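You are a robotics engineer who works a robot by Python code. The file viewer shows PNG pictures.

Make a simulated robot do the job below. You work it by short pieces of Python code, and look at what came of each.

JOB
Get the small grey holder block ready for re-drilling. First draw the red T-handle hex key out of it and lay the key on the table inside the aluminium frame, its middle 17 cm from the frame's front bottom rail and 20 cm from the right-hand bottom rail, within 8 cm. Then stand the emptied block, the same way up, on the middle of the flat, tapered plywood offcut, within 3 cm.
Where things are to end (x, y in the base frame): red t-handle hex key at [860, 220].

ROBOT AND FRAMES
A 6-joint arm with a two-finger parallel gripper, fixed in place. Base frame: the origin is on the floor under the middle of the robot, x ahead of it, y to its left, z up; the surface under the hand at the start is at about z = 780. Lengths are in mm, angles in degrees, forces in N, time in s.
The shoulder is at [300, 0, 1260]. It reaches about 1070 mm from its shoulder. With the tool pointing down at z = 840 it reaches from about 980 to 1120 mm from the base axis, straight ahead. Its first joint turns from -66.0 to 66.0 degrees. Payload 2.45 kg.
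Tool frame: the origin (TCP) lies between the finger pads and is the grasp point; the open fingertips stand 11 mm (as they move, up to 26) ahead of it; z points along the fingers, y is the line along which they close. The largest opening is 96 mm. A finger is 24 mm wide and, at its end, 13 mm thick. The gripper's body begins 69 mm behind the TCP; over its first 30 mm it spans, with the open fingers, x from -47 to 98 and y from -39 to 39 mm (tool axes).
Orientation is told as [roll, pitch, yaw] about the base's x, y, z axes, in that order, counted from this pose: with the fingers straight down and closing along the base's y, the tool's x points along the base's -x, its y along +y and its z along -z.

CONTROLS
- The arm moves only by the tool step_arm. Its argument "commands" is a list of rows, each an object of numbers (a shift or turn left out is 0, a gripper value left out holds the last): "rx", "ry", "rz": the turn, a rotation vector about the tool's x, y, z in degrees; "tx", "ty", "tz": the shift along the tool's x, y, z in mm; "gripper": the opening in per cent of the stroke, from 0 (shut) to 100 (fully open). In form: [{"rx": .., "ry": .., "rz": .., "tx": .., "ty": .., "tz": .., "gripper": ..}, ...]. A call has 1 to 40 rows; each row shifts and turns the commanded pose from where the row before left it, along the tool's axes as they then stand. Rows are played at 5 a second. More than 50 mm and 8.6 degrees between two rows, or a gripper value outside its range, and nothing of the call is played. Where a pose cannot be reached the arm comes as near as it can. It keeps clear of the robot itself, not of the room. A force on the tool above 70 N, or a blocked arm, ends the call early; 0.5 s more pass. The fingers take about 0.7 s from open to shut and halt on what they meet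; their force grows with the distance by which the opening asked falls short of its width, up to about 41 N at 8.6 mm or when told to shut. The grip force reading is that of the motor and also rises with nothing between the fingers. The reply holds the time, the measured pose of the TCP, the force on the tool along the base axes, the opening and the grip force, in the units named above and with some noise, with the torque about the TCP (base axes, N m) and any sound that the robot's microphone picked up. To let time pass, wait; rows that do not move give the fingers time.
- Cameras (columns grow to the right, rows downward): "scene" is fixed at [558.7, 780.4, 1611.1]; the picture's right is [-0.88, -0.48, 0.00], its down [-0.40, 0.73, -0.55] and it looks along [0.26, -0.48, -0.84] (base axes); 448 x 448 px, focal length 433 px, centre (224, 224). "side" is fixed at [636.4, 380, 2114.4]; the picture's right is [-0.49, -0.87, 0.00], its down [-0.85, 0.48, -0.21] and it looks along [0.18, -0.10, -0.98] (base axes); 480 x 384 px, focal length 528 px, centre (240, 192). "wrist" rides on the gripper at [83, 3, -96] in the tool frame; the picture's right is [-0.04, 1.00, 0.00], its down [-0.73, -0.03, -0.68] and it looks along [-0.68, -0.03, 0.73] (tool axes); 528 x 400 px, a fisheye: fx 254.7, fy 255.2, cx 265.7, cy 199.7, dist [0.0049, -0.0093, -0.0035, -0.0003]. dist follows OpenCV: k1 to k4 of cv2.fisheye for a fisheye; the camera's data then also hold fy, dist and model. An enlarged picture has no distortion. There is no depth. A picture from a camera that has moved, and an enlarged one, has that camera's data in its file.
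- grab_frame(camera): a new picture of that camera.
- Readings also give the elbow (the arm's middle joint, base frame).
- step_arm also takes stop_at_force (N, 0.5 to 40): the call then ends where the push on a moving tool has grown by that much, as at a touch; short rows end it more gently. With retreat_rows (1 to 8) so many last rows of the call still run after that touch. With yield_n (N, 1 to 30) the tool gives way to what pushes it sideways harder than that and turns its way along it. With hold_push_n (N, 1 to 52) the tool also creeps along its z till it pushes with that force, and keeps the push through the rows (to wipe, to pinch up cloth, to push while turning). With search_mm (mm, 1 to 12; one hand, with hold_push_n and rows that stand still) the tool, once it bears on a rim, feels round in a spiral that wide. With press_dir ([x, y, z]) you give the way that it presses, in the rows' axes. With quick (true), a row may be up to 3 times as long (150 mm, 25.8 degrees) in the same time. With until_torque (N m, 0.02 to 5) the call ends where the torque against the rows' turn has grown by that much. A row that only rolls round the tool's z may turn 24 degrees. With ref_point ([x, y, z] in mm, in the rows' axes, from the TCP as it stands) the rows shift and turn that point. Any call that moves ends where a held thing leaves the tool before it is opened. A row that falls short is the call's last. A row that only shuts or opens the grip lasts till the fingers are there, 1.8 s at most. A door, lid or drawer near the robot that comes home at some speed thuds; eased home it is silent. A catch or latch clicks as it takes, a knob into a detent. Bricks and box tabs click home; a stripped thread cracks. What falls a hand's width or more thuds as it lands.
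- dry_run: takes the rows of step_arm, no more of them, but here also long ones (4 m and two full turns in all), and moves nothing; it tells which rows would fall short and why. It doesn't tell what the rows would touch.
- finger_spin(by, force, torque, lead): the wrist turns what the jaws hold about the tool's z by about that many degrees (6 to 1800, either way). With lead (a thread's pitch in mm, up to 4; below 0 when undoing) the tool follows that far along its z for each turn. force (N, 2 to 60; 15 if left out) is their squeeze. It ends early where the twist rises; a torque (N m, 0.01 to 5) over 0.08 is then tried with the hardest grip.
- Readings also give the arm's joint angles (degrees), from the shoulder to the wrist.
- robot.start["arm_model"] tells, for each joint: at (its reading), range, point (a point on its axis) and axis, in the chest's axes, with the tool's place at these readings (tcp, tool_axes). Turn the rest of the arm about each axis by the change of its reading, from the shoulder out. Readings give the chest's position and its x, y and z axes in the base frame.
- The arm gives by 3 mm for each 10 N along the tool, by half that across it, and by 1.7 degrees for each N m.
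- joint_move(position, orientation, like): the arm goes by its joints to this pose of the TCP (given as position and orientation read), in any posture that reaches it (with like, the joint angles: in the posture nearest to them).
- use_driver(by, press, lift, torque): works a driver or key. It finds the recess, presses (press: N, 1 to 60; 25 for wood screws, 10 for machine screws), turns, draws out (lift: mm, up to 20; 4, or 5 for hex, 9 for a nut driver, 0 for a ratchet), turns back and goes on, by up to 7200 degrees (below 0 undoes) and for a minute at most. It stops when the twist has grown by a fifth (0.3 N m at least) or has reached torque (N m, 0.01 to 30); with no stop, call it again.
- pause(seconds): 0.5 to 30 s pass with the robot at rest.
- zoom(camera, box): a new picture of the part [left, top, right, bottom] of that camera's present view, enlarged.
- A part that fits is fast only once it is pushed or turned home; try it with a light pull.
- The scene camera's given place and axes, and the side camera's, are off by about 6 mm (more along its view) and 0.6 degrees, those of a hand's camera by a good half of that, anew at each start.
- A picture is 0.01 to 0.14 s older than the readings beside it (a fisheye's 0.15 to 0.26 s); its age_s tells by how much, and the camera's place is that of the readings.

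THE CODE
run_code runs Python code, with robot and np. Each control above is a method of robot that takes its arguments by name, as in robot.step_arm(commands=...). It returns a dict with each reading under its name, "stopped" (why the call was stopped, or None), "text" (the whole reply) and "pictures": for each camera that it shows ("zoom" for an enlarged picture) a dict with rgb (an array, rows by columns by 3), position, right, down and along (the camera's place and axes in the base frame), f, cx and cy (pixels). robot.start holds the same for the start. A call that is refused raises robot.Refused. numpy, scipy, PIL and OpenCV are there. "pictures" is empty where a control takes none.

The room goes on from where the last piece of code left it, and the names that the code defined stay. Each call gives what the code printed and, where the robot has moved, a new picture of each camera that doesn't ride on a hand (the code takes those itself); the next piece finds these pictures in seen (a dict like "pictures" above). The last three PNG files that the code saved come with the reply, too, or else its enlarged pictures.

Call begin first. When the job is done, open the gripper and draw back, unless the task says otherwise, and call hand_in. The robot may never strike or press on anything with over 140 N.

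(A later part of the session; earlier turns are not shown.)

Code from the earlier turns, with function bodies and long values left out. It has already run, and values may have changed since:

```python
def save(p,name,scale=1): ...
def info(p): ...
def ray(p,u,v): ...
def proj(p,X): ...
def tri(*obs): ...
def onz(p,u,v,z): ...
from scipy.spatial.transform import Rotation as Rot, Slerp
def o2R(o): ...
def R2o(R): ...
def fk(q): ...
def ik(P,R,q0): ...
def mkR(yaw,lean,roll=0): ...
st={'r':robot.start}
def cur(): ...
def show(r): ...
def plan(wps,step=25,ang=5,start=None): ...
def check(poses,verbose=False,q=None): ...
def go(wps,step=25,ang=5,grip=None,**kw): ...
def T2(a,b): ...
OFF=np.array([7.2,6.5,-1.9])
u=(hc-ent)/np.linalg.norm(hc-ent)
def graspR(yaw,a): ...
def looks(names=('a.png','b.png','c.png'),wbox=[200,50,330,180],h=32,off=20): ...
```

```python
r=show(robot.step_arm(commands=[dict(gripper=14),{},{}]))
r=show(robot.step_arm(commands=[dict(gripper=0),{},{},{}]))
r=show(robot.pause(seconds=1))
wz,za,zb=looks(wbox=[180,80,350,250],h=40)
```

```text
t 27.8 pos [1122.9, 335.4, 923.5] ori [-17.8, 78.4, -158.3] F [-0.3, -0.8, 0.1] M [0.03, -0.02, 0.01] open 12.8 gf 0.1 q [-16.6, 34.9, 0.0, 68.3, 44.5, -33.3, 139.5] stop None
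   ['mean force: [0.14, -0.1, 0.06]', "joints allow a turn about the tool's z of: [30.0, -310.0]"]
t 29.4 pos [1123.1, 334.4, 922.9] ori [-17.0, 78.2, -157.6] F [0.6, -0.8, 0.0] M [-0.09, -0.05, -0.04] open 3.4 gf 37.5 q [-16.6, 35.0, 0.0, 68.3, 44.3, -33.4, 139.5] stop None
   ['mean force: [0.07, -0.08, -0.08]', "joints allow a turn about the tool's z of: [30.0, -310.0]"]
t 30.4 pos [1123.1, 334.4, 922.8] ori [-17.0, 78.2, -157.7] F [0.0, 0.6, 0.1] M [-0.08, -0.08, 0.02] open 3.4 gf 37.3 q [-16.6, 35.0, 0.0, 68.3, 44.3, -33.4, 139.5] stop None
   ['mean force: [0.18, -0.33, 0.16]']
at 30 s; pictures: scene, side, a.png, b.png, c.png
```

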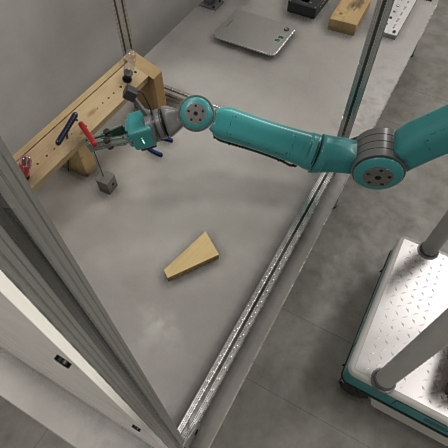

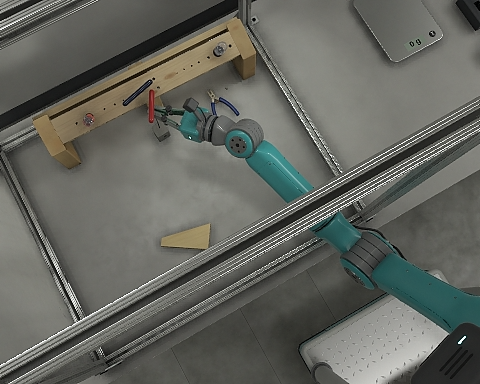

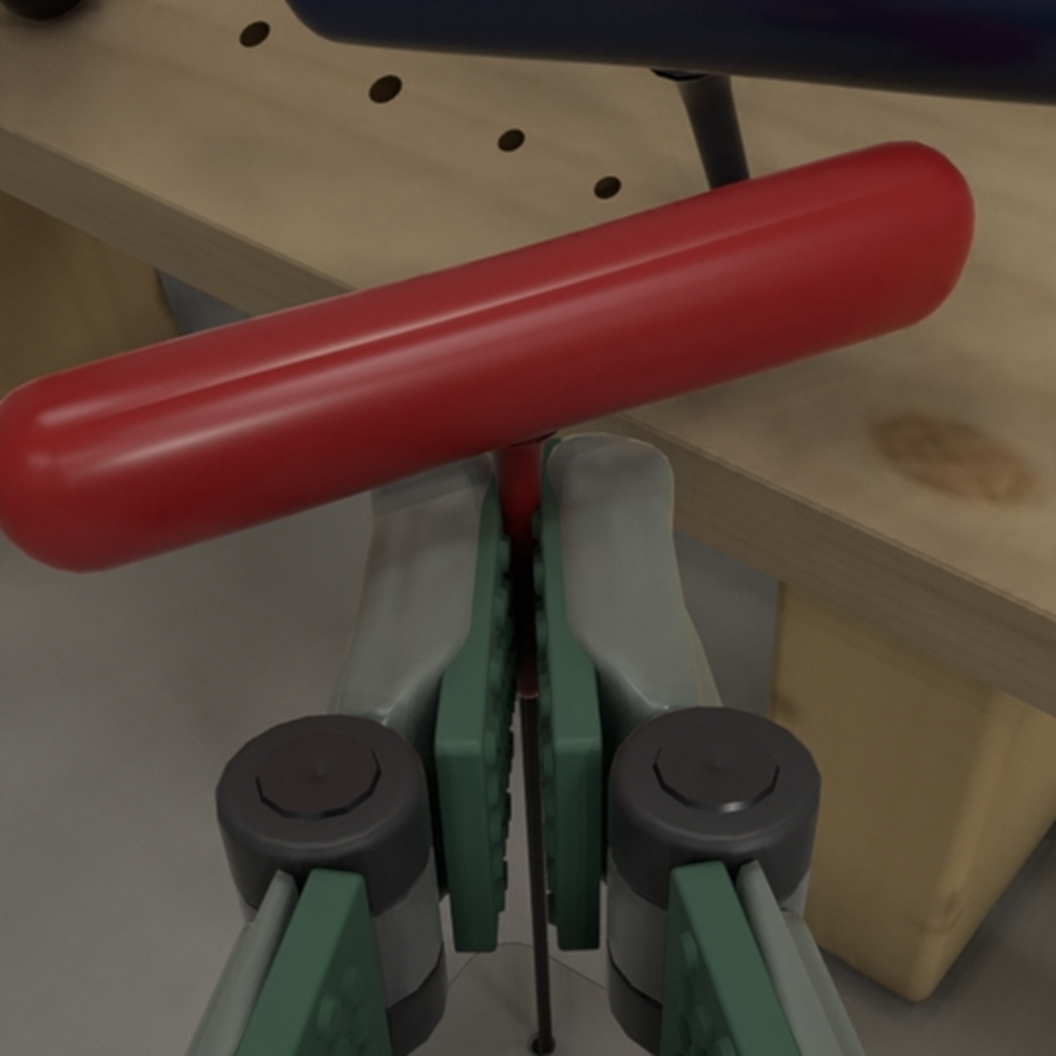

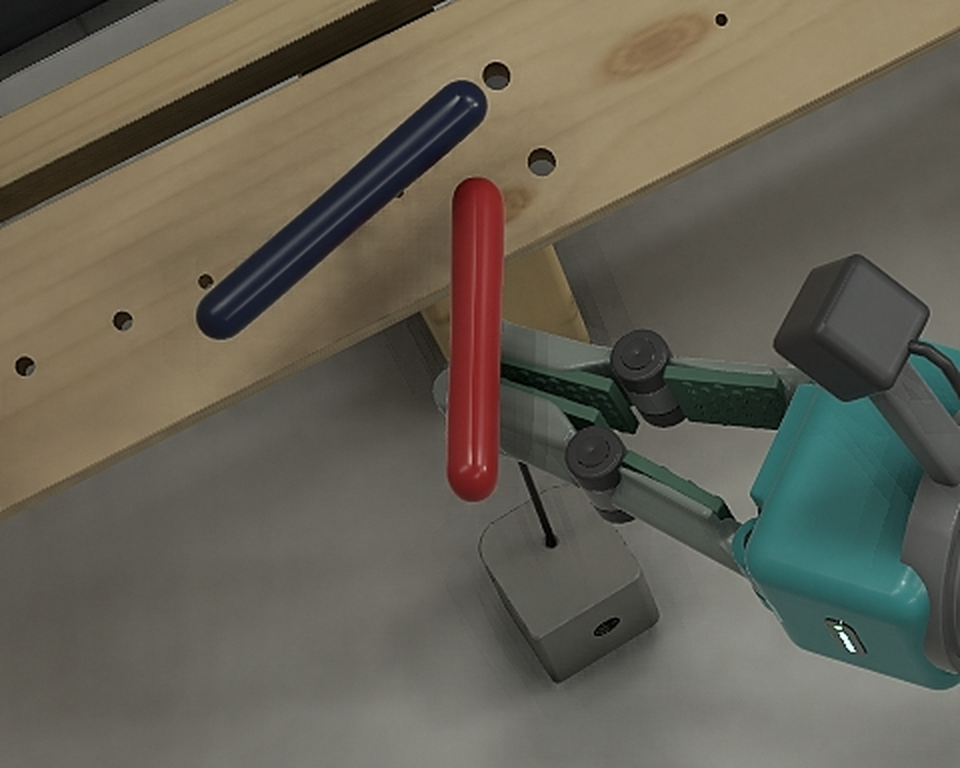

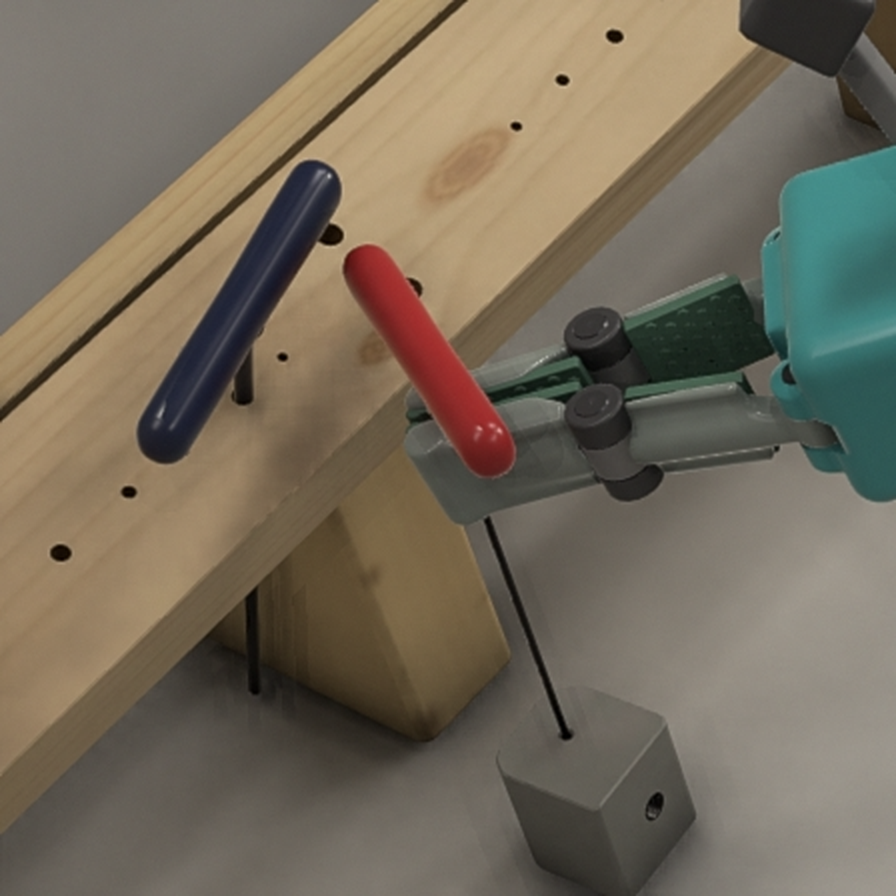

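```python
def shift(d,n=1,**kw):
    P,R=cur();t=R.T@np.array(d,float)/n
    return show(robot.step_arm(commands=[dict(tx=float(t[0]),ty=float(t[1]),tz=float(t[2]))]*n,**kw))
def blockpics(names=('a.png','b.png')):
    a=robot.zoom(camera='scene',box=[65,135,140,210])['pictures']['zoom'];save(a,names[0],2)
    b=robot.zoom(camera='side',box=[120,85,200,149])['pictures']['zoom'];save(b,names[1],2)
    return a,b
a0,b0=blockpics(('c.png','b.png'))
print(tri((za,551/2,543/2),(zb,566/2,735/2)))
shift(u*12+[0.3,-0.4,0],6,stop_at_force=6)
show(robot.pause(seconds=1))
a1,b1=blockpics()
```

```text
(array([1125.4,  342.2,  818.2]), [0.4, 0.4])
t 32.0 pos [1123.2, 334.6, 937.3] ori [-17.8, 78.4, -158.2] F [-0.9, -0.1, -0.4] M [-0.01, -0.03, 0.01] open 3.4 gf 37.6 q [-16.6, 35.2, 0.0, 69.6, 42.8, -34.6, 141.6] stop None
   ["joints allow a turn about the tool's z of: [30.0, -310.0]"]
t 33.0 pos [1123.2, 334.6, 937.1] ori [-17.8, 78.3, -158.4] F [0.3, -0.2, -0.8] M [0.0, 0.0, 0.0] open 3.4 gf 37.7 q [-16.6, 35.2, 0.0, 69.6, 42.8, -34.6, 141.5] stop None
   ['mean force: [0.25, 0.12, -0.06]']
at 33 s; pictures: scene, side, c.png, a.png, b.png
```

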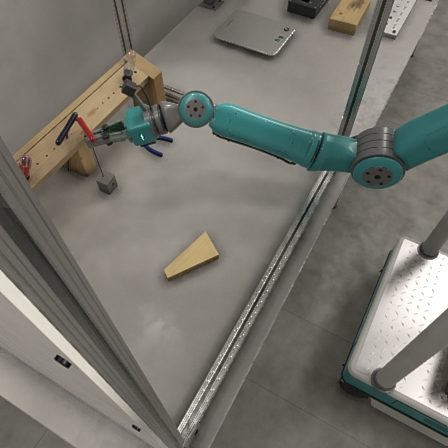

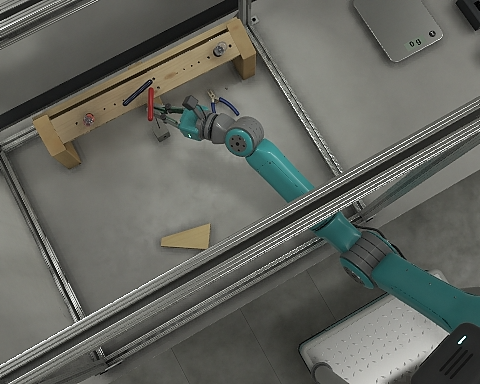

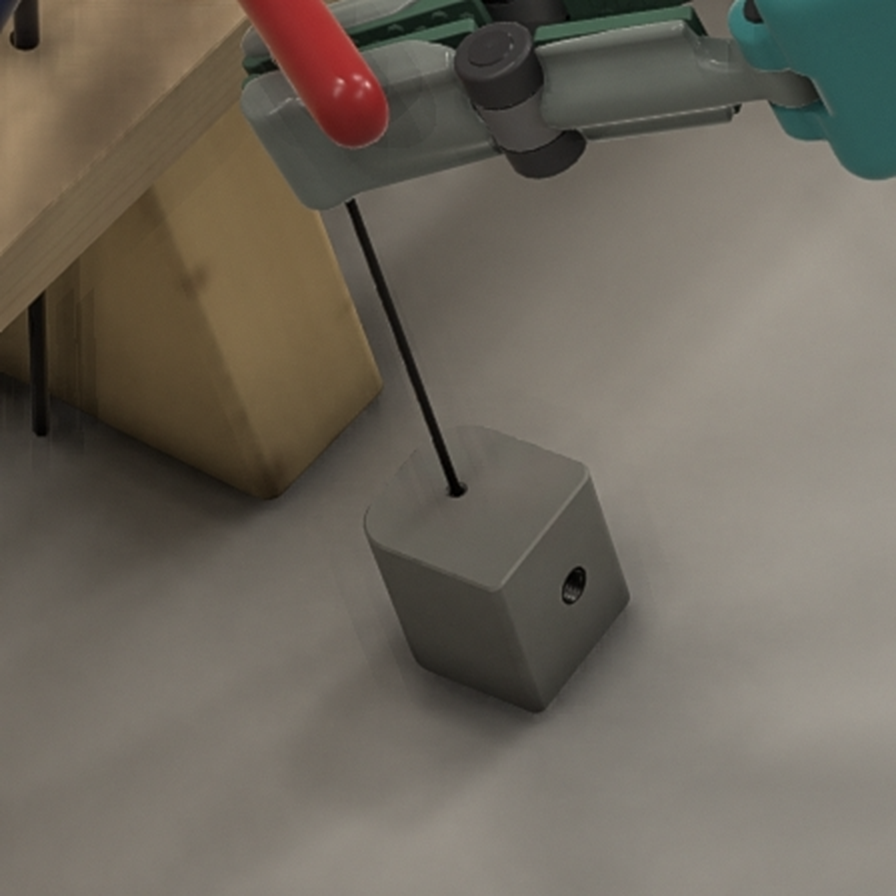

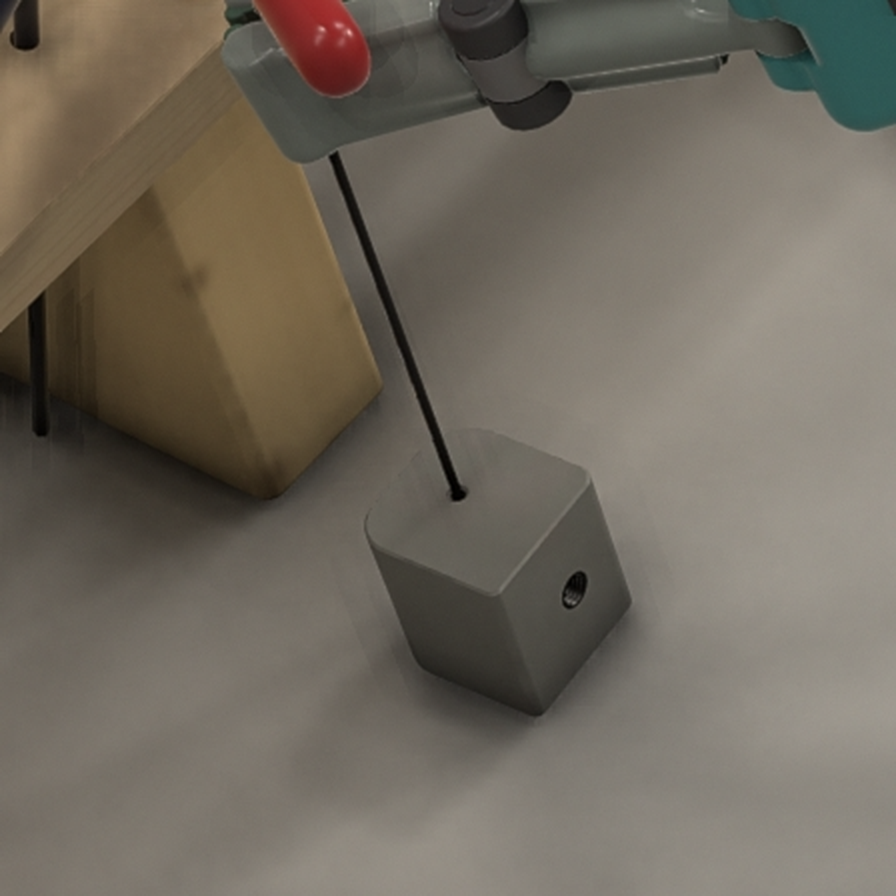

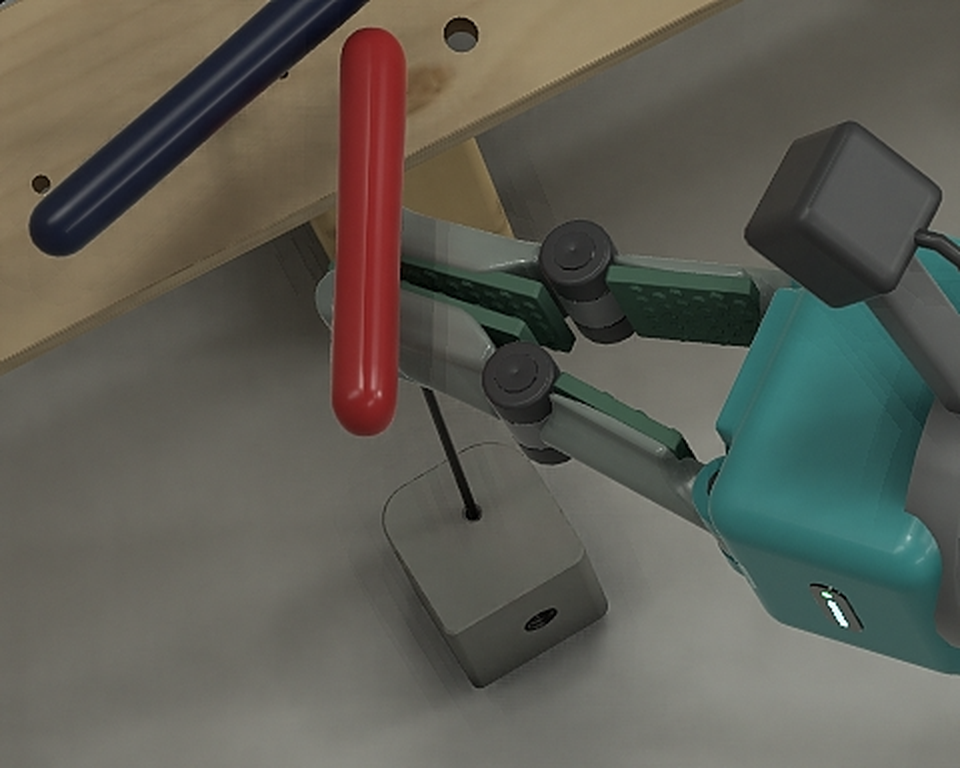

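```python
shift(u*45,15,stop_at_force=6)
show(robot.pause(seconds=1))
a1=robot.zoom(camera='scene',box=[50,100,150,200])['pictures']['zoom'];save(a1,'a.png',2)
b1=robot.zoom(camera='side',box=[105,65,205,145])['pictures']['zoom'];save(b1,'b.png',2)
wk=robot.zoom(camera='wrist',box=[150,80,380,310])['pictures']['zoom'];save(wk,'c.png',2)
```

```text
t 36.4 pos [1125.4, 333.8, 982.5] ori [-17.7, 78.3, -158.4] F [0.5, -0.3, 0.8] M [-0.02, 0.01, 0.01] open 3.4 gf 37.9 q [-16.4, 36.9, 0.0, 73.4, 38.2, -38.8, 147.3] stop None
   ["joints allow a turn about the tool's z of: [20.0, -320.0]"]
t 37.4 pos [1125.3, 333.9, 982.3] ori [-17.8, 78.3, -158.4] F [0.4, -0.2, 0.1] M [-0.02, 0.0, 0.03] open 3.4 gf 37.8 q [-16.4, 36.9, 0.0, 73.4, 38.3, -38.8, 147.3] stop None
   ['mean force: [-0.09, 0.35, -0.12]']
at 37 s; pictures: scene, side, a.png, b.png, c.png
```

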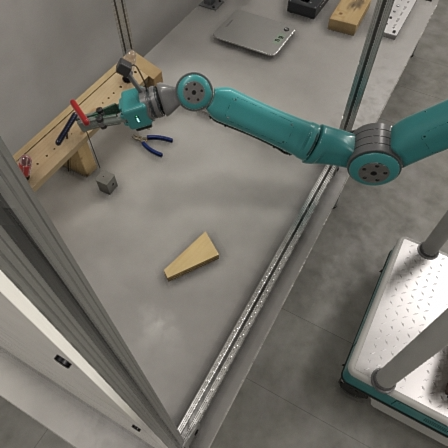

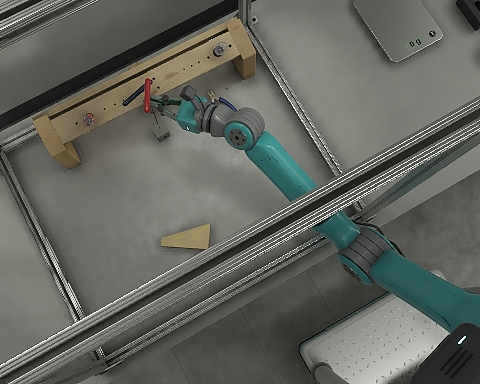

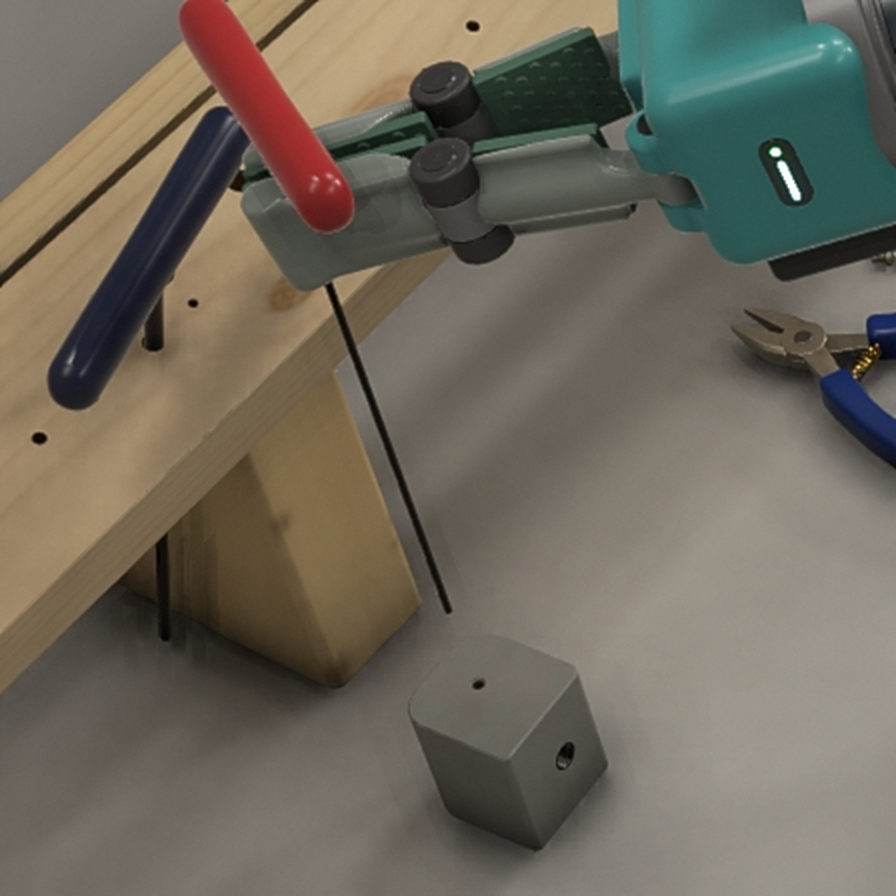

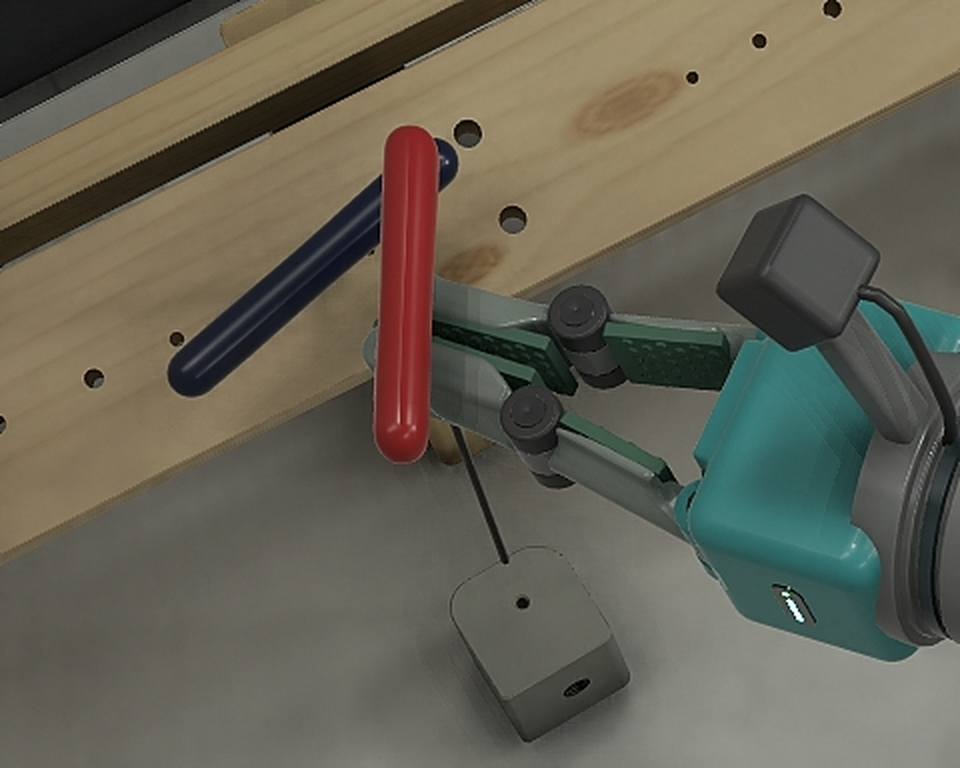

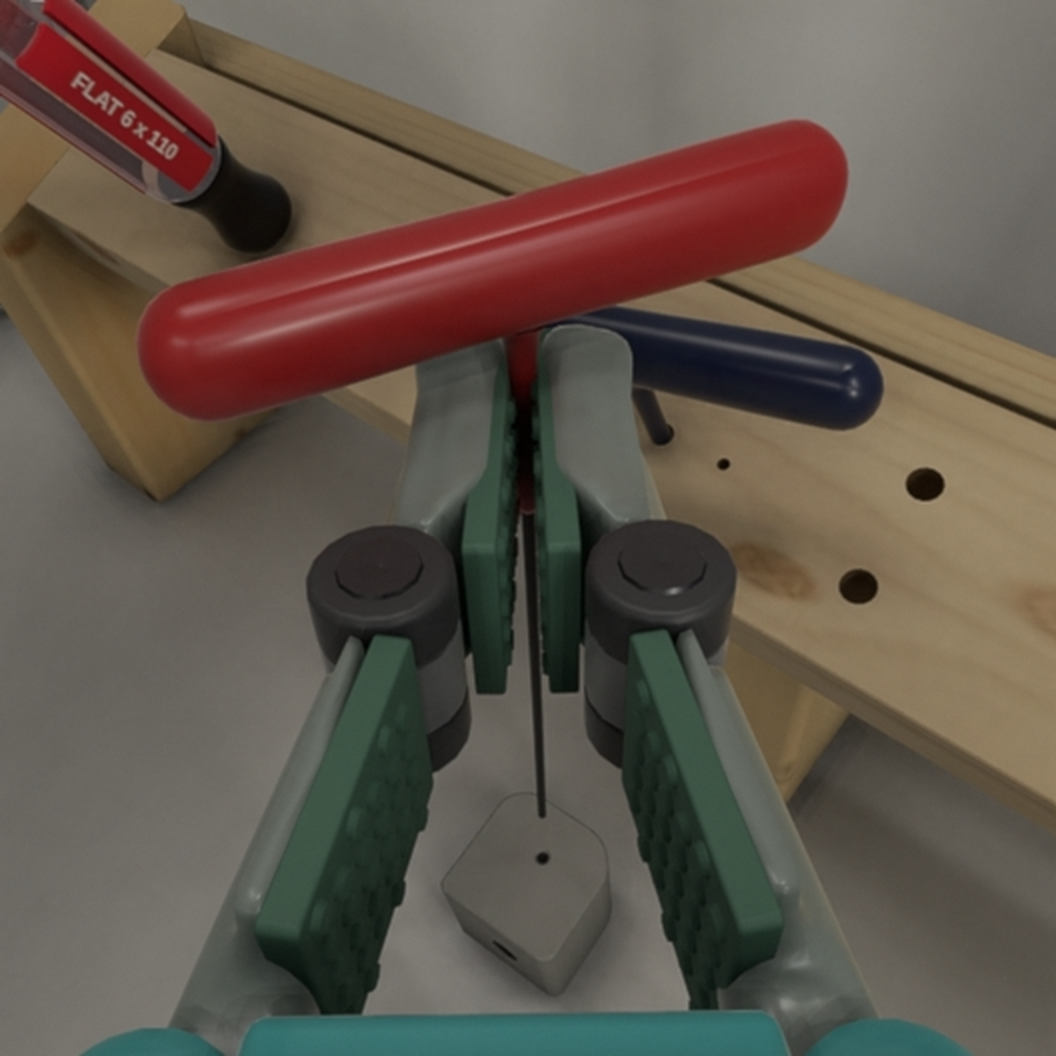

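```python
P,R=cur()
def TT(a,b):
    X,e=tri((a1,a[0]/2,a[1]/2),(b1,b[0]/2,b[1]/2));return X+OFF,e
tip,e=TT((449,612),(505,562));print(tip,e)
hn,e=TT((324,199),(401,436));print(hn,e)
hf,e=TT((204,22),(411,150));print(hf,e)
kt,kn,kf=[R.T@(X-P) for X in (tip,hn,hf)];print('tool',kt,kn,kf)
for X,uv in ((tip,(542,816)),(hn,(198,350)),(hf,(800,185))): print(proj(wk,X)*2,uv)
kc=(kn+kf)/2;s=(kt-kc);L=np.linalg.norm(s);s/=L
hd=kf-kn;hd-=s*(hd@s);hd/=np.linalg.norm(hd);nn=np.cross(s,hd);nn*=np.sign(nn[2])
print('len',L,'s',s,'hd',hd,'n',nn)
print('block',[TT(a,b) for a,b in [((479,684),(522,603)),((508,758),(508,697)),((577,668),(609,631)),((539,850),(529,741)),((608,764),(630,675))]])
```

```text
[1134.1  348.4  842.9] [0.3, 0.3]
[1110.1  360.1 1006.6] [0.5, 0.5]
[1173.4  325.5 1003.3] [0.8, 0.8]
tool [-133.76    2.94   42.65] [ 22.89 -31.37   0.28] [29.01 35.46 26.96]
[558.12 803.69] (542, 816)
[230.67 354.33] (198, 350)
[790.   181.21] (800, 185)
len 162.32709262473722 s [-0.98  0.01  0.18] hd [0.07 0.93 0.37] n [ 0.16 -0.38  0.91]
block [(array([1132. ,  348.9,  815.7]), [0.2, 0.2]), (array([1111. ,  364.4,  814.3]), [0.2, 0.2]), (array([1113.2,  332. ,  815.5]), [0.2, 0.2]), (array([1111.4,  364.7,  774.7]), [0.4, 0.4]), (array([1114.5,  331.2,  773.1]), [0.2, 0.2])]
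at 37 s; pictures: none, as the robot has not moved
```

```python
kc=np.array([26,0,13.3]);kt=np.array([-133.5,0,42.5]);s=(kt-kc)/np.linalg.norm(kt-kc)
hd=hd-s*(hd@s);hd/=np.linalg.norm(hd);kn=kc-36*hd;kf=kc+36*hd
def layR(yaw,tipdown,phi):
    # tool frame basis: s, y0 (closing dir), n0
    y0=np.array([0,1.,0]);n0=np.cross(y0,s);n0*=np.sign(n0[2])
    y1=y0*np.cos(np.radians(phi))+n0*np.sin(np.radians(phi));n1=-y0*np.sin(np.radians(phi))+n0*np.cos(np.radians(phi))
    B=np.c_[s,y1,n1]
    W=Rot.from_euler('z',yaw,degrees=True).as_matrix()@Rot.from_euler('y',tipdown,degrees=True).as_matrix()@np.c_[[1,0,0],[0,1,0],[0,0,-1]]
    return W@B.T
Rl=layR(-25,3,9);print(np.linalg.det(Rl),Rl)
mid=kc+65*s
Pl=np.array([860,220,0.])-Rl@mid;Pl[2]=780+13-(Rl@kc)[2]
print('Pl',Pl)
for nm,p in dict(kc=kc,kt=kt,kn=kn,kf=kf,f1=[12,-12,26],f2=[12,12,26],f3=[-12,-12,26],cam=[118,0,-110]).items(): print(nm,Pl+Rl@np.array(p))
P,R=cur()
wps=[(P+[-50,-25,12],R),((1000,300,1000),mkR(32,70,165)),((900,280,980),mkR(15,40,75)),(Pl+[15,10,90],Rot.from_rotvec(np.radians(8)*np.array([np.sin(.45),-np.cos(.45),0])).as_matrix()@Rl)]
rows,poses=plan(wps,20,5);check(poses)
q=np.array(st['r']['joint angles'])
for Pp,Rp in poses[::2]:
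    q,e=ik(Pp,Rp,q);pts=fk(q)[2];T=Pp+Rp@kt
    a,b=pts[3],pts[5];t=np.clip((T-a)@(b-a)/((b-a)@(b-a)),0,1)
    print(Pp,'tip',T,'d_forearm',round(np.linalg.norm(T-a-t*(b-a))),q,round(e,1))
print(ik(Pl,Rl,q))
```

```text
1.0 [[-0.89  0.42  0.18]
 [ 0.44  0.89  0.08]
 [-0.13  0.16 -0.98]]
Pl [821.81 234.74 809.31]
kc [801.17 247.43 793.  ]
kt [947.93 179.   784.51]
kn [786.75 215.49 801.24]
kf [815.59 279.37 784.76]
f1 [810.8  231.59 780.45]
f2 [820.99 252.99 784.2 ]
f3 [832.08 220.92 783.48]
cam [697.15 277.86 902.18]
check {'err': 0.0, 'q1': -15.6, 'railz': 905.5, 'camz': 933.6, 'dq': 4.9} q_end [ -24.36   21.84    0.    112.27    0.36 -114.53   50.63] rows 34
[1108.63  325.57  986.3 ] tip [1115.52  342.27  847.37] d_forearm 296 [-16.19  34.66   0.    77.54  37.1  -40.56 148.94] 0.0
[1075.3  308.9  994.3] tip [1082.19  325.6   855.37] d_forearm 296 [-15.58  30.29   0.    86.31  35.01 -44.44 152.11] 0.0
[1045.18  305.34  996.58] tip [1055.51  302.69  856.88] d_forearm 296 [-17.05  27.46   0.    93.71  25.57 -49.97 153.95] 0.0
[1015.06  301.78  998.86] tip [1028.46  279.8   861.14] d_forearm 296 [-18.85  24.96   0.   100.31  17.28 -55.55 154.09] 0.0
[994.44 298.89 998.89] tip [1011.58  258.05  865.97] d_forearm 296 [-19.8   23.91   0.   104.15  13.62 -61.15 149.41] 0.0
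[983.33 296.67 996.67] tip [1006.11  238.21  871.4 ] d_forearm 296 [-19.81  24.22   0.   105.62  13.41 -66.83 141.26] 0.0
[972.22 294.44 994.44] tip [1001.73  220.14  879.39] d_forearm 296 [-20.08  24.62   0.   106.94  12.43 -72.38 133.47] 0.0
[961.11 292.22 992.22] tip [998.26 204.28 889.68] d_forearm 296 [-20.61  25.05   0.   108.12  10.78 -77.7  125.88] 0.0
[950. 290. 990.] tip [995.49 191.   901.92] d_forearm 296 [-21.4   25.48   0.   109.19   8.51 -82.72 118.35] 0.0
[938.89 287.78 987.78] tip [993.19 180.61 915.7 ] d_forearm 296 [-22.44  25.84   0.   110.16   5.66 -87.35 110.8 ] 0.0
[927.78 285.56 985.56] tip [991.12 173.32 930.61] d_forearm 296 [-23.7   26.1    0.   111.03   2.28 -91.53 103.16] 0.0
[916.67 283.33 983.33] tip [989.03 169.27 946.17] d_forearm 296 [-25.17  26.22   0.   111.84  -1.6  -95.19  95.38] 0.0
[905.56 281.11 981.11] tip [986.68 168.51 961.89] d_forearm 296 [-26.82  26.16   0.   112.58  -5.93 -98.28  87.44] 0.0
[892.1  275.59 969.91] tip [984.36 170.54 960.94] d_forearm 296 [ -27.05   25.41    0.    113.25   -6.37 -101.46   79.24] 0.0
[876.3  266.78 949.74] tip [981.32 174.35 942.16] d_forearm 296 [ -25.92   24.27    0.    113.49   -3.28 -105.26   71.01] 0.0
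[860.5  257.96 929.57] tip [976.49 179.79 921.53] d_forearm 296 [ -25.06   23.25    0.    113.28   -1.11 -109.07   62.86] 0.0
[844.71 249.15 909.4 ] tip [969.58 186.46 899.08] d_forearm 296 [ -24.51   22.31    0.    112.69    0.11 -112.76   54.72] 0.0
(array([ -24.12,   17.49,    0.  ,  105.09,    0.2 , -110.99,   50.26]), np.float64(2.5588629989653736e-13))
at 37 s; pictures: none, as the robot has not moved
```

```python
r=go(wps,20,5)
show(robot.pause(seconds=0.5))
wk2=robot.zoom(camera='wrist',box=[150,80,380,310])['pictures']['zoom'];save(wk2,'c.png',2)
```

```text
check {'err': 0.0, 'q1': -15.6, 'railz': 905.5, 'camz': 933.6, 'dq': 4.9} q_end [ -24.36   21.84    0.    112.27    0.36 -114.53   50.63] rows 34
t 44.6 pos [837.7, 244.0, 898.5] ori [15.4, -12.1, -27.8] F [-0.4, 0.7, -0.4] M [0.01, -0.03, 0.01] open 3.4 gf 37.6 q [-24.4, 21.8, 0.0, 112.7, 0.2, -114.8, 50.7] stop None
   ["joints allow a turn about the tool's z of: [120.0, -220.0]"]
t 45.1 pos [837.9, 244.0, 898.6] ori [15.4, -12.1, -27.9] F [-0.6, 0.4, -0.7] M [0.02, -0.01, -0.01] open 3.4 gf 38.0 q [-24.4, 21.8, 0.0, 112.6, 0.2, -114.8, 50.7] stop None
   ['mean force: [0.19, 0.23, -0.32]']
at 45 s; pictures: scene, side, c.png
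```

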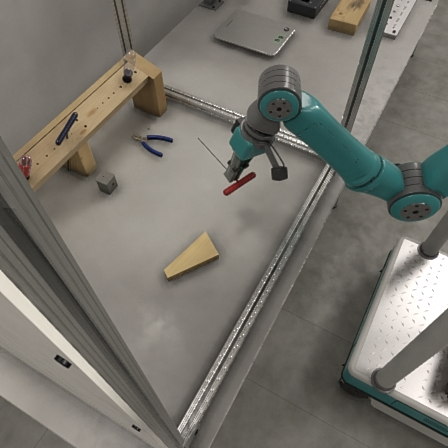

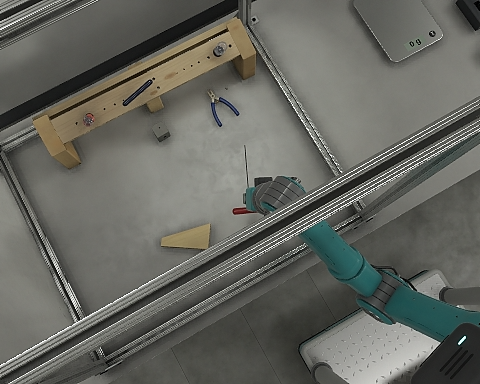

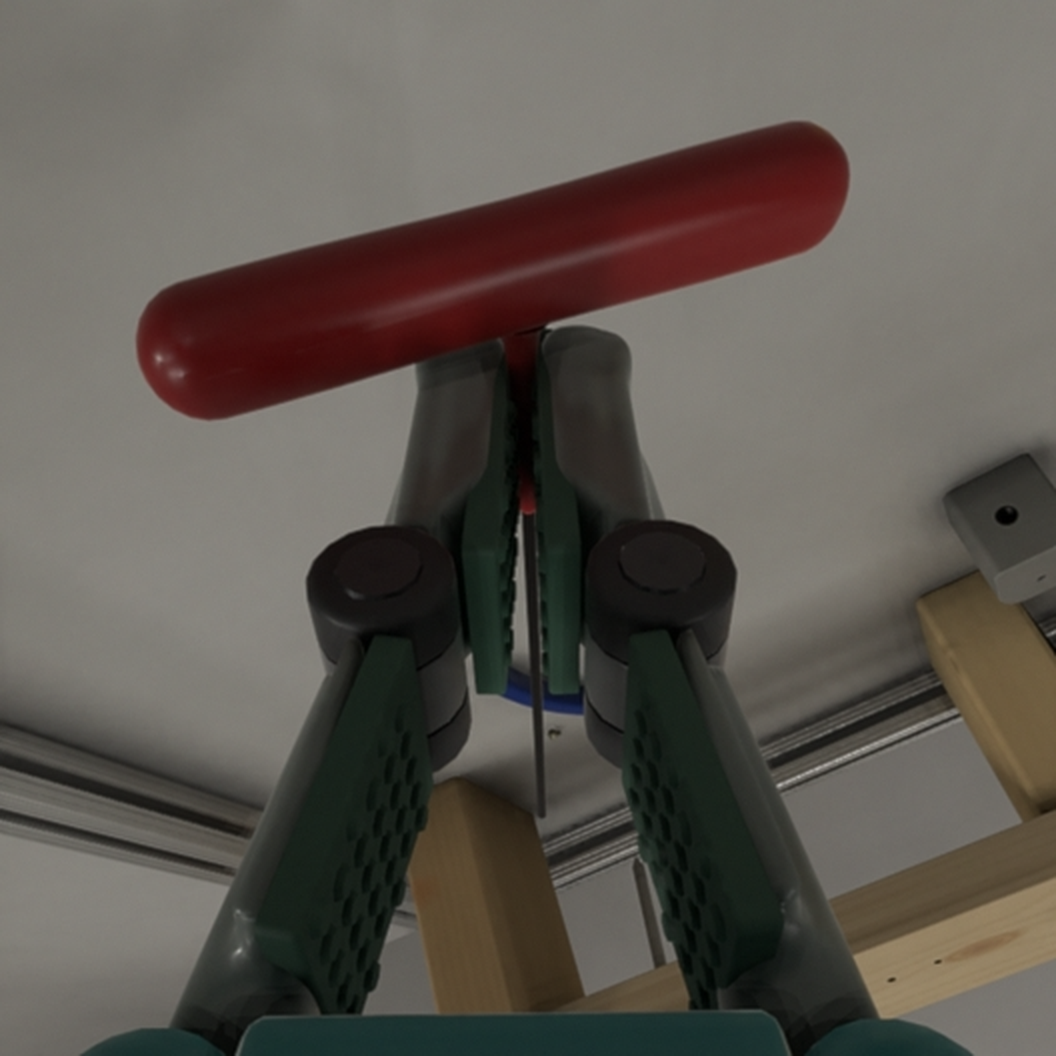

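```python
go([(Pl+[0,0,20],Rl)],12,2)
show(robot.pause(seconds=0.5))
r=shift([0,0,-20],20,stop_at_force=2.0)
show(robot.pause(seconds=1))
P,R=cur()
for nm,p in dict(kc=kc,kt=kt,kn=kn,kf=kf,f1=[12,-12,26],f2=[12,12,26],f3=[-12,-12,26]).items(): print(nm,P+R@np.array(p))
def keypics():
    a=robot.zoom(camera='scene',box=[185,145,285,245])['pictures']['zoom'];save(a,'a.png',2)
    w=robot.zoom(camera='wrist',box=[150,80,380,310])['pictures']['zoom'];save(w,'c.png',2)
keypics()
```

```text
check {'err': 0.0, 'q1': -24.1, 'railz': 948.5, 'camz': 878.4, 'dq': 1.3} q_end [ -24.12   18.7     0.    106.54    0.2  -113.65   50.27] rows 6
t 46.7 pos [821.2, 234.7, 828.2] ori [9.1, -7.5, -26.7] F [0.0, -0.4, -1.2] M [-0.02, -0.02, -0.03] open 3.4 gf 37.6 q [-24.3, 18.4, 0.0, 107.3, 0.0, -113.8, 50.4] stop None
   ["joints allow a turn about the tool's z of: [120.0, -220.0]"]
t 47.2 pos [821.3, 234.7, 828.5] ori [9.1, -7.5, -26.8] F [0.4, 0.9, -0.5] M [0.01, -0.02, -0.01] open 3.4 gf 37.3 q [-24.3, 18.5, 0.0, 107.3, 0.0, -113.9, 50.4] stop None
   ['mean force: [-0.11, 0.05, -0.8]']
t 51.4 pos [822.1, 234.5, 808.5] ori [9.1, -7.5, -26.8] F [0.4, -0.1, -0.5] M [-0.01, 0.0, 0.03] open 3.4 gf 37.9 q [-24.2, 17.2, 0.0, 105.8, 0.0, -111.1, 50.3] stop None
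   ["joints allow a turn about the tool's z of: [120.0, -220.0]"]
t 52.4 pos [822.1, 234.5, 808.6] ori [9.1, -7.5, -26.8] F [0.4, 0.7, -0.2] M [0.0, 0.0, -0.02] open 3.4 gf 37.6 q [-24.2, 17.2, 0.0, 105.8, 0.0, -111.2, 50.3] stop None
   ['mean force: [-0.1, -0.02, -0.26]']
kc [801.57 247.23 792.19]
kt [948.16 178.35 784.42]
kn [787.02 215.34 800.41]
kf [816.12 279.11 783.96]
f1 [811.2  231.34 779.7 ]
f2 [821.45 252.71 783.46]
f3 [832.44 220.61 782.83]
at 52 s; pictures: scene, side, a.png, c.png
```

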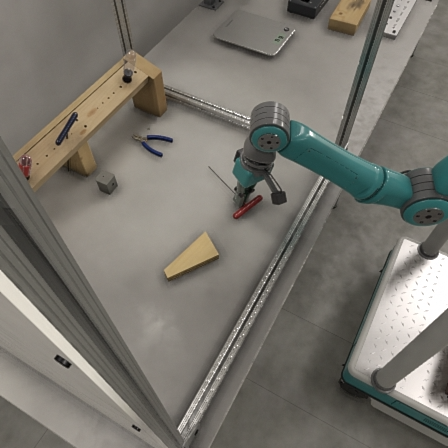

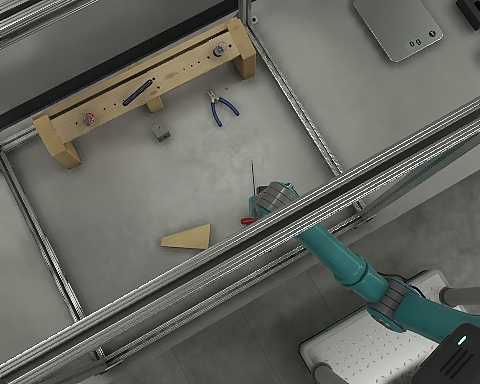

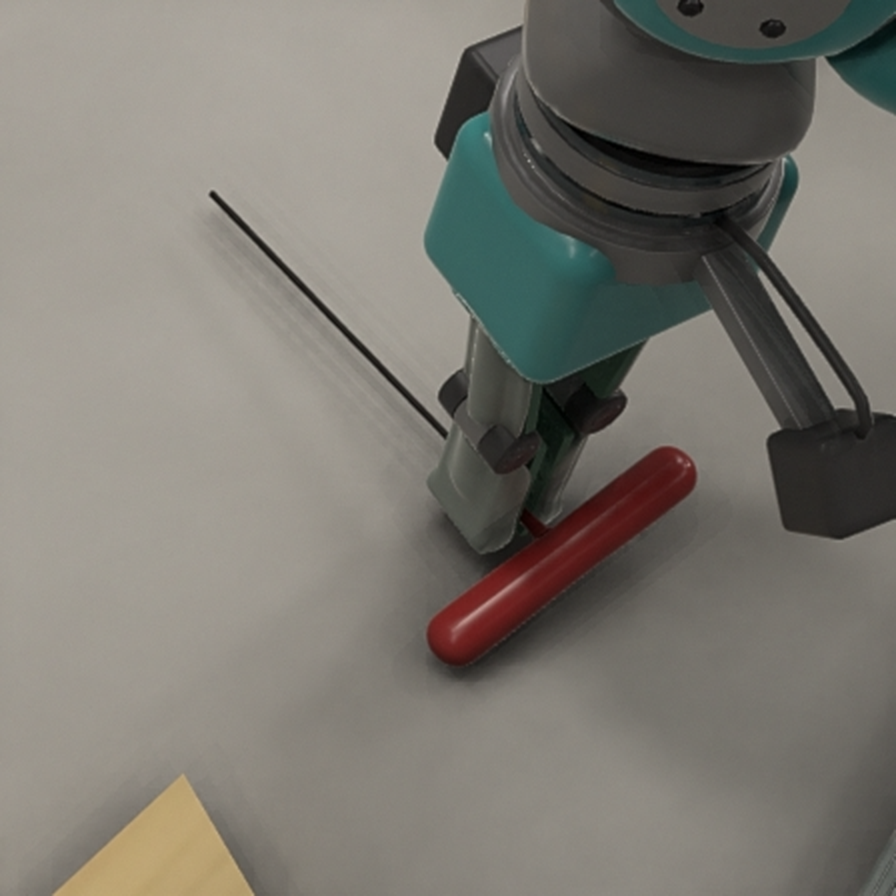

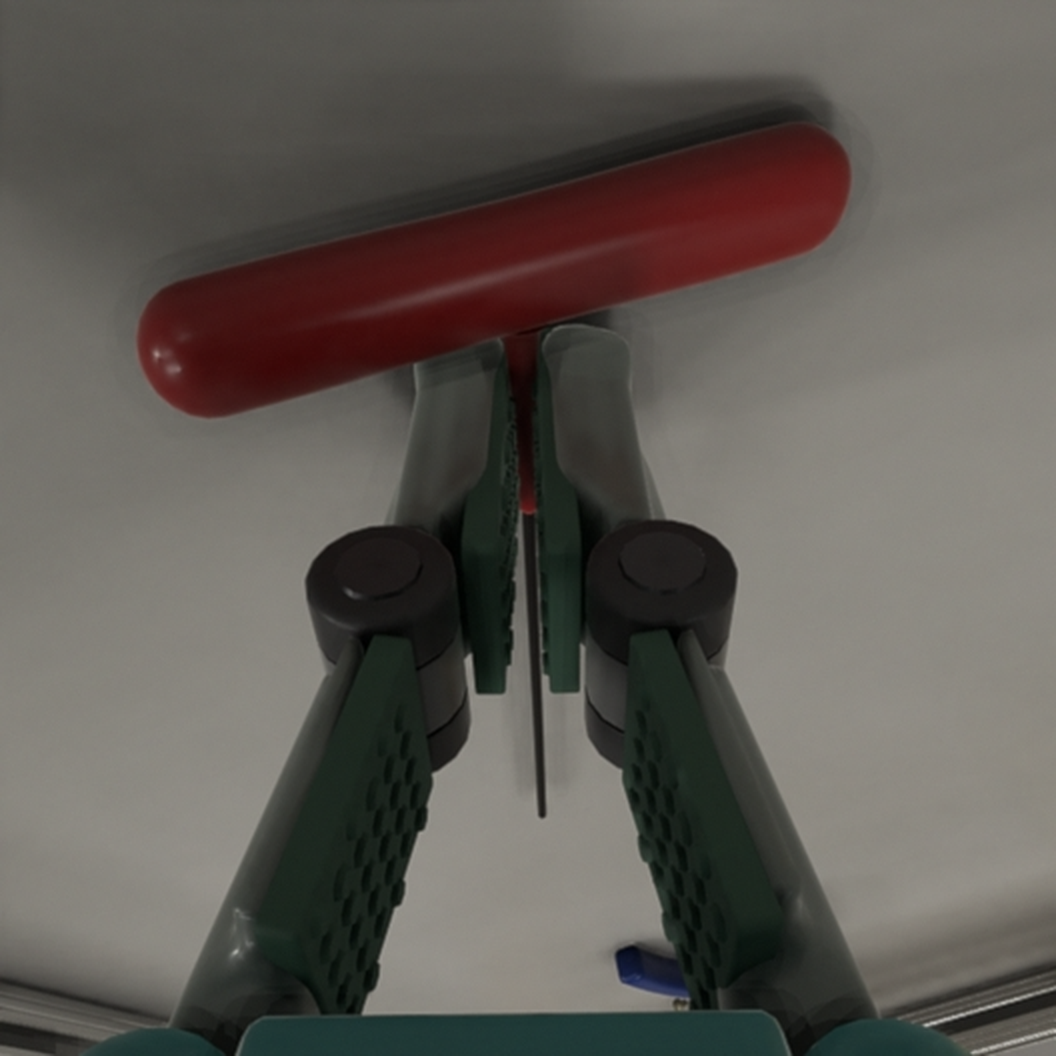

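```python
r=shift([0,0,-8],16,stop_at_force=2.0)
show(robot.pause(seconds=1))
P,R=cur()
for nm,p in dict(kc=kc,kt=kt,kn=kn,kf=kf,f1=[12,-12,26],f2=[12,12,26],f3=[-12,-12,26]).items(): print(nm,P+R@np.array(p))
keypics()
```

```text
t 53.9 pos [821.2, 233.7, 807.4] ori [9.2, -7.5, -26.8] F [0.8, 0.5, 1.3] M [0.06, -0.03, 0.04] open 3.4 gf 38.1 q [-24.1, 17.1, 0.0, 105.8, 0.1, -111.0, 50.3] stop stopped in row 5: the force on the tool changed by as much as was asked; the commanded pose now lies on the row's line, as far along as the tool got
   ["joints allow a turn about the tool's z of: [120.0, -220.0]", "stopped in row 5: the force on the tool changed by as much as was asked; the commanded pose now lies on the row's line, as far along as the tool got"]
t 54.9 pos [821.2, 233.7, 807.4] ori [9.2, -7.5, -26.8] F [0.9, 0.8, 0.9] M [0.0, 0.0, 0.01] open 3.4 gf 37.8 q [-24.1, 17.1, 0.0, 105.8, 0.0, -111.0, 50.3] stop None
   ['mean force: [0.45, 0.29, 0.93]']
kc [800.68 246.45 790.99]
kt [947.29 177.62 783.23]
kn [786.13 214.54 799.15]
kf [815.23 278.35 782.83]
f1 [810.33 230.58 778.49]
f2 [820.56 251.95 782.29]
f3 [831.57 219.85 781.62]
at 55 s; pictures: scene, side, a.png, c.png
```

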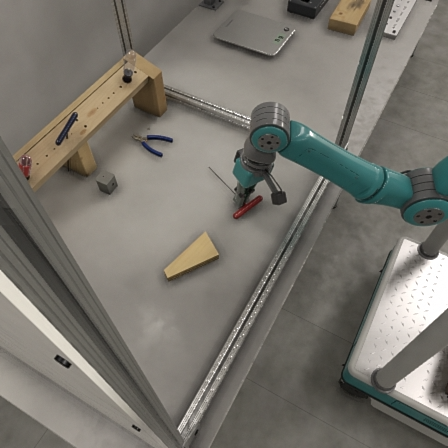

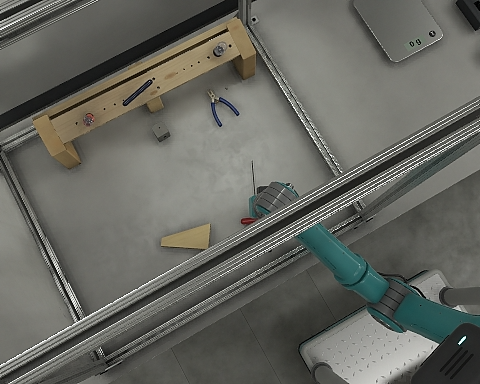

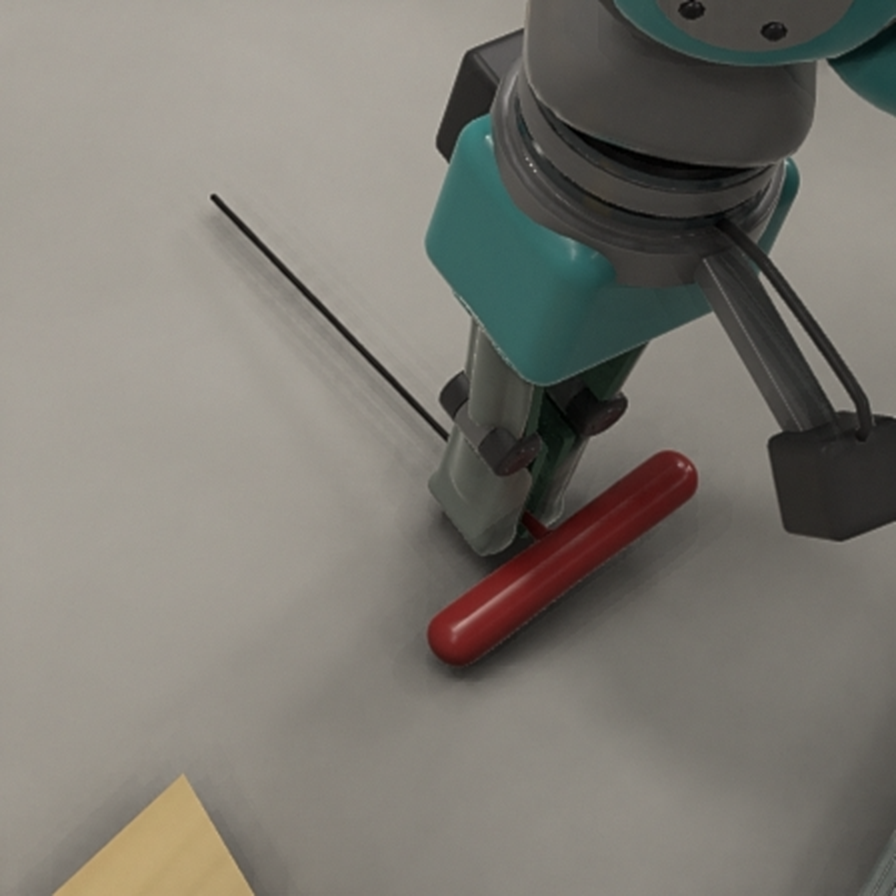

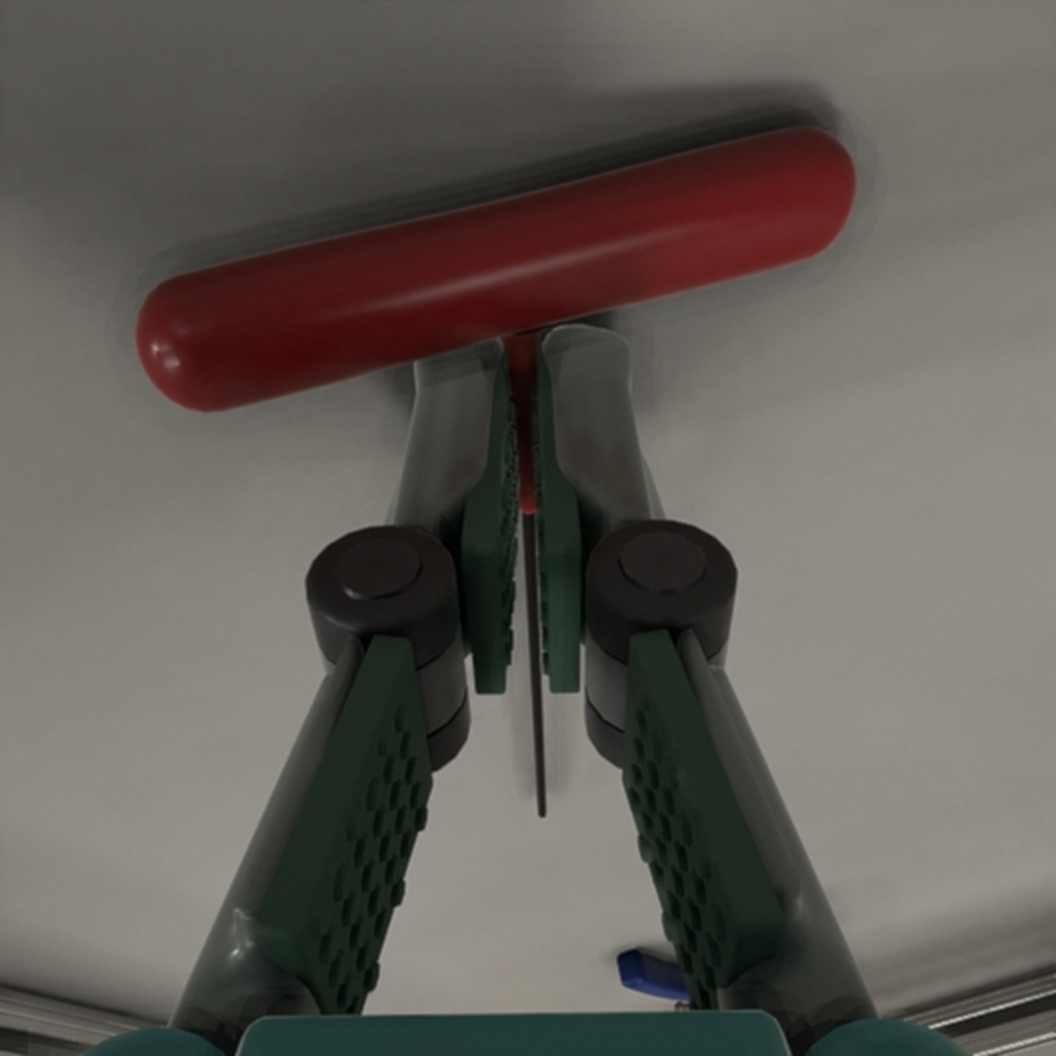

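```python
P,R=cur();t=R.T@np.array([0,0,1.5])
show(robot.step_arm(commands=[dict(tx=float(t[0]),ty=float(t[1]),tz=float(t[2])),dict(gripper=12),{},{},{}]))
show(robot.pause(seconds=0.7))
w=robot.zoom(camera='wrist',box=[150,80,380,310])['pictures']['zoom'];save(w,'b.png',2)
shift([4,2,30],6)
show(robot.pause(seconds=0.5))
keypics()
```

```text
t 56.3 pos [820.6, 233.3, 809.3] ori [9.1, -7.4, -26.8] F [0.7, 0.0, -0.2] M [-0.02, -0.02, 0.01] open 11.9 gf 0.1 q [-24.1, 17.2, 0.0, 105.9, 0.0, -111.4, 50.3] stop None
   ['mean force: [-0.25, 0.28, -0.04]', "joints allow a turn about the tool's z of: [120.0, -220.0]"]
t 57.0 pos [820.7, 233.3, 809.4] ori [9.1, -7.4, -26.8] F [-0.2, 0.1, -0.6] M [0.02, 0.04, -0.02] open 11.9 gf 0.0 q [-24.1, 17.2, 0.0, 105.9, 0.0, -111.4, 50.3] stop None
   ['mean force: [0.26, -0.01, -0.21]']
t 58.5 pos [825.3, 237.1, 839.2] ori [9.1, -7.4, -26.8] F [0.1, 0.3, -0.4] M [-0.05, -0.01, 0.02] open 11.9 gf 0.1 q [-24.2, 19.6, 0.0, 107.2, 0.0, -115.0, 50.4] stop None
   ["joints allow a turn about the tool's z of: [120.0, -220.0]"]
t 59.0 pos [825.1, 237.0, 838.7] ori [9.1, -7.4, -26.8] F [0.4, -1.1, 0.2] M [0.0, 0.0, 0.01] open 11.9 gf 0.0 q [-24.2, 19.6, 0.0, 107.2, 0.0, -115.0, 50.4] stop None
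   ['mean force: [-0.24, -0.02, 0.21]']
at 59 s; pictures: scene, side, b.png, a.png, c.png
```

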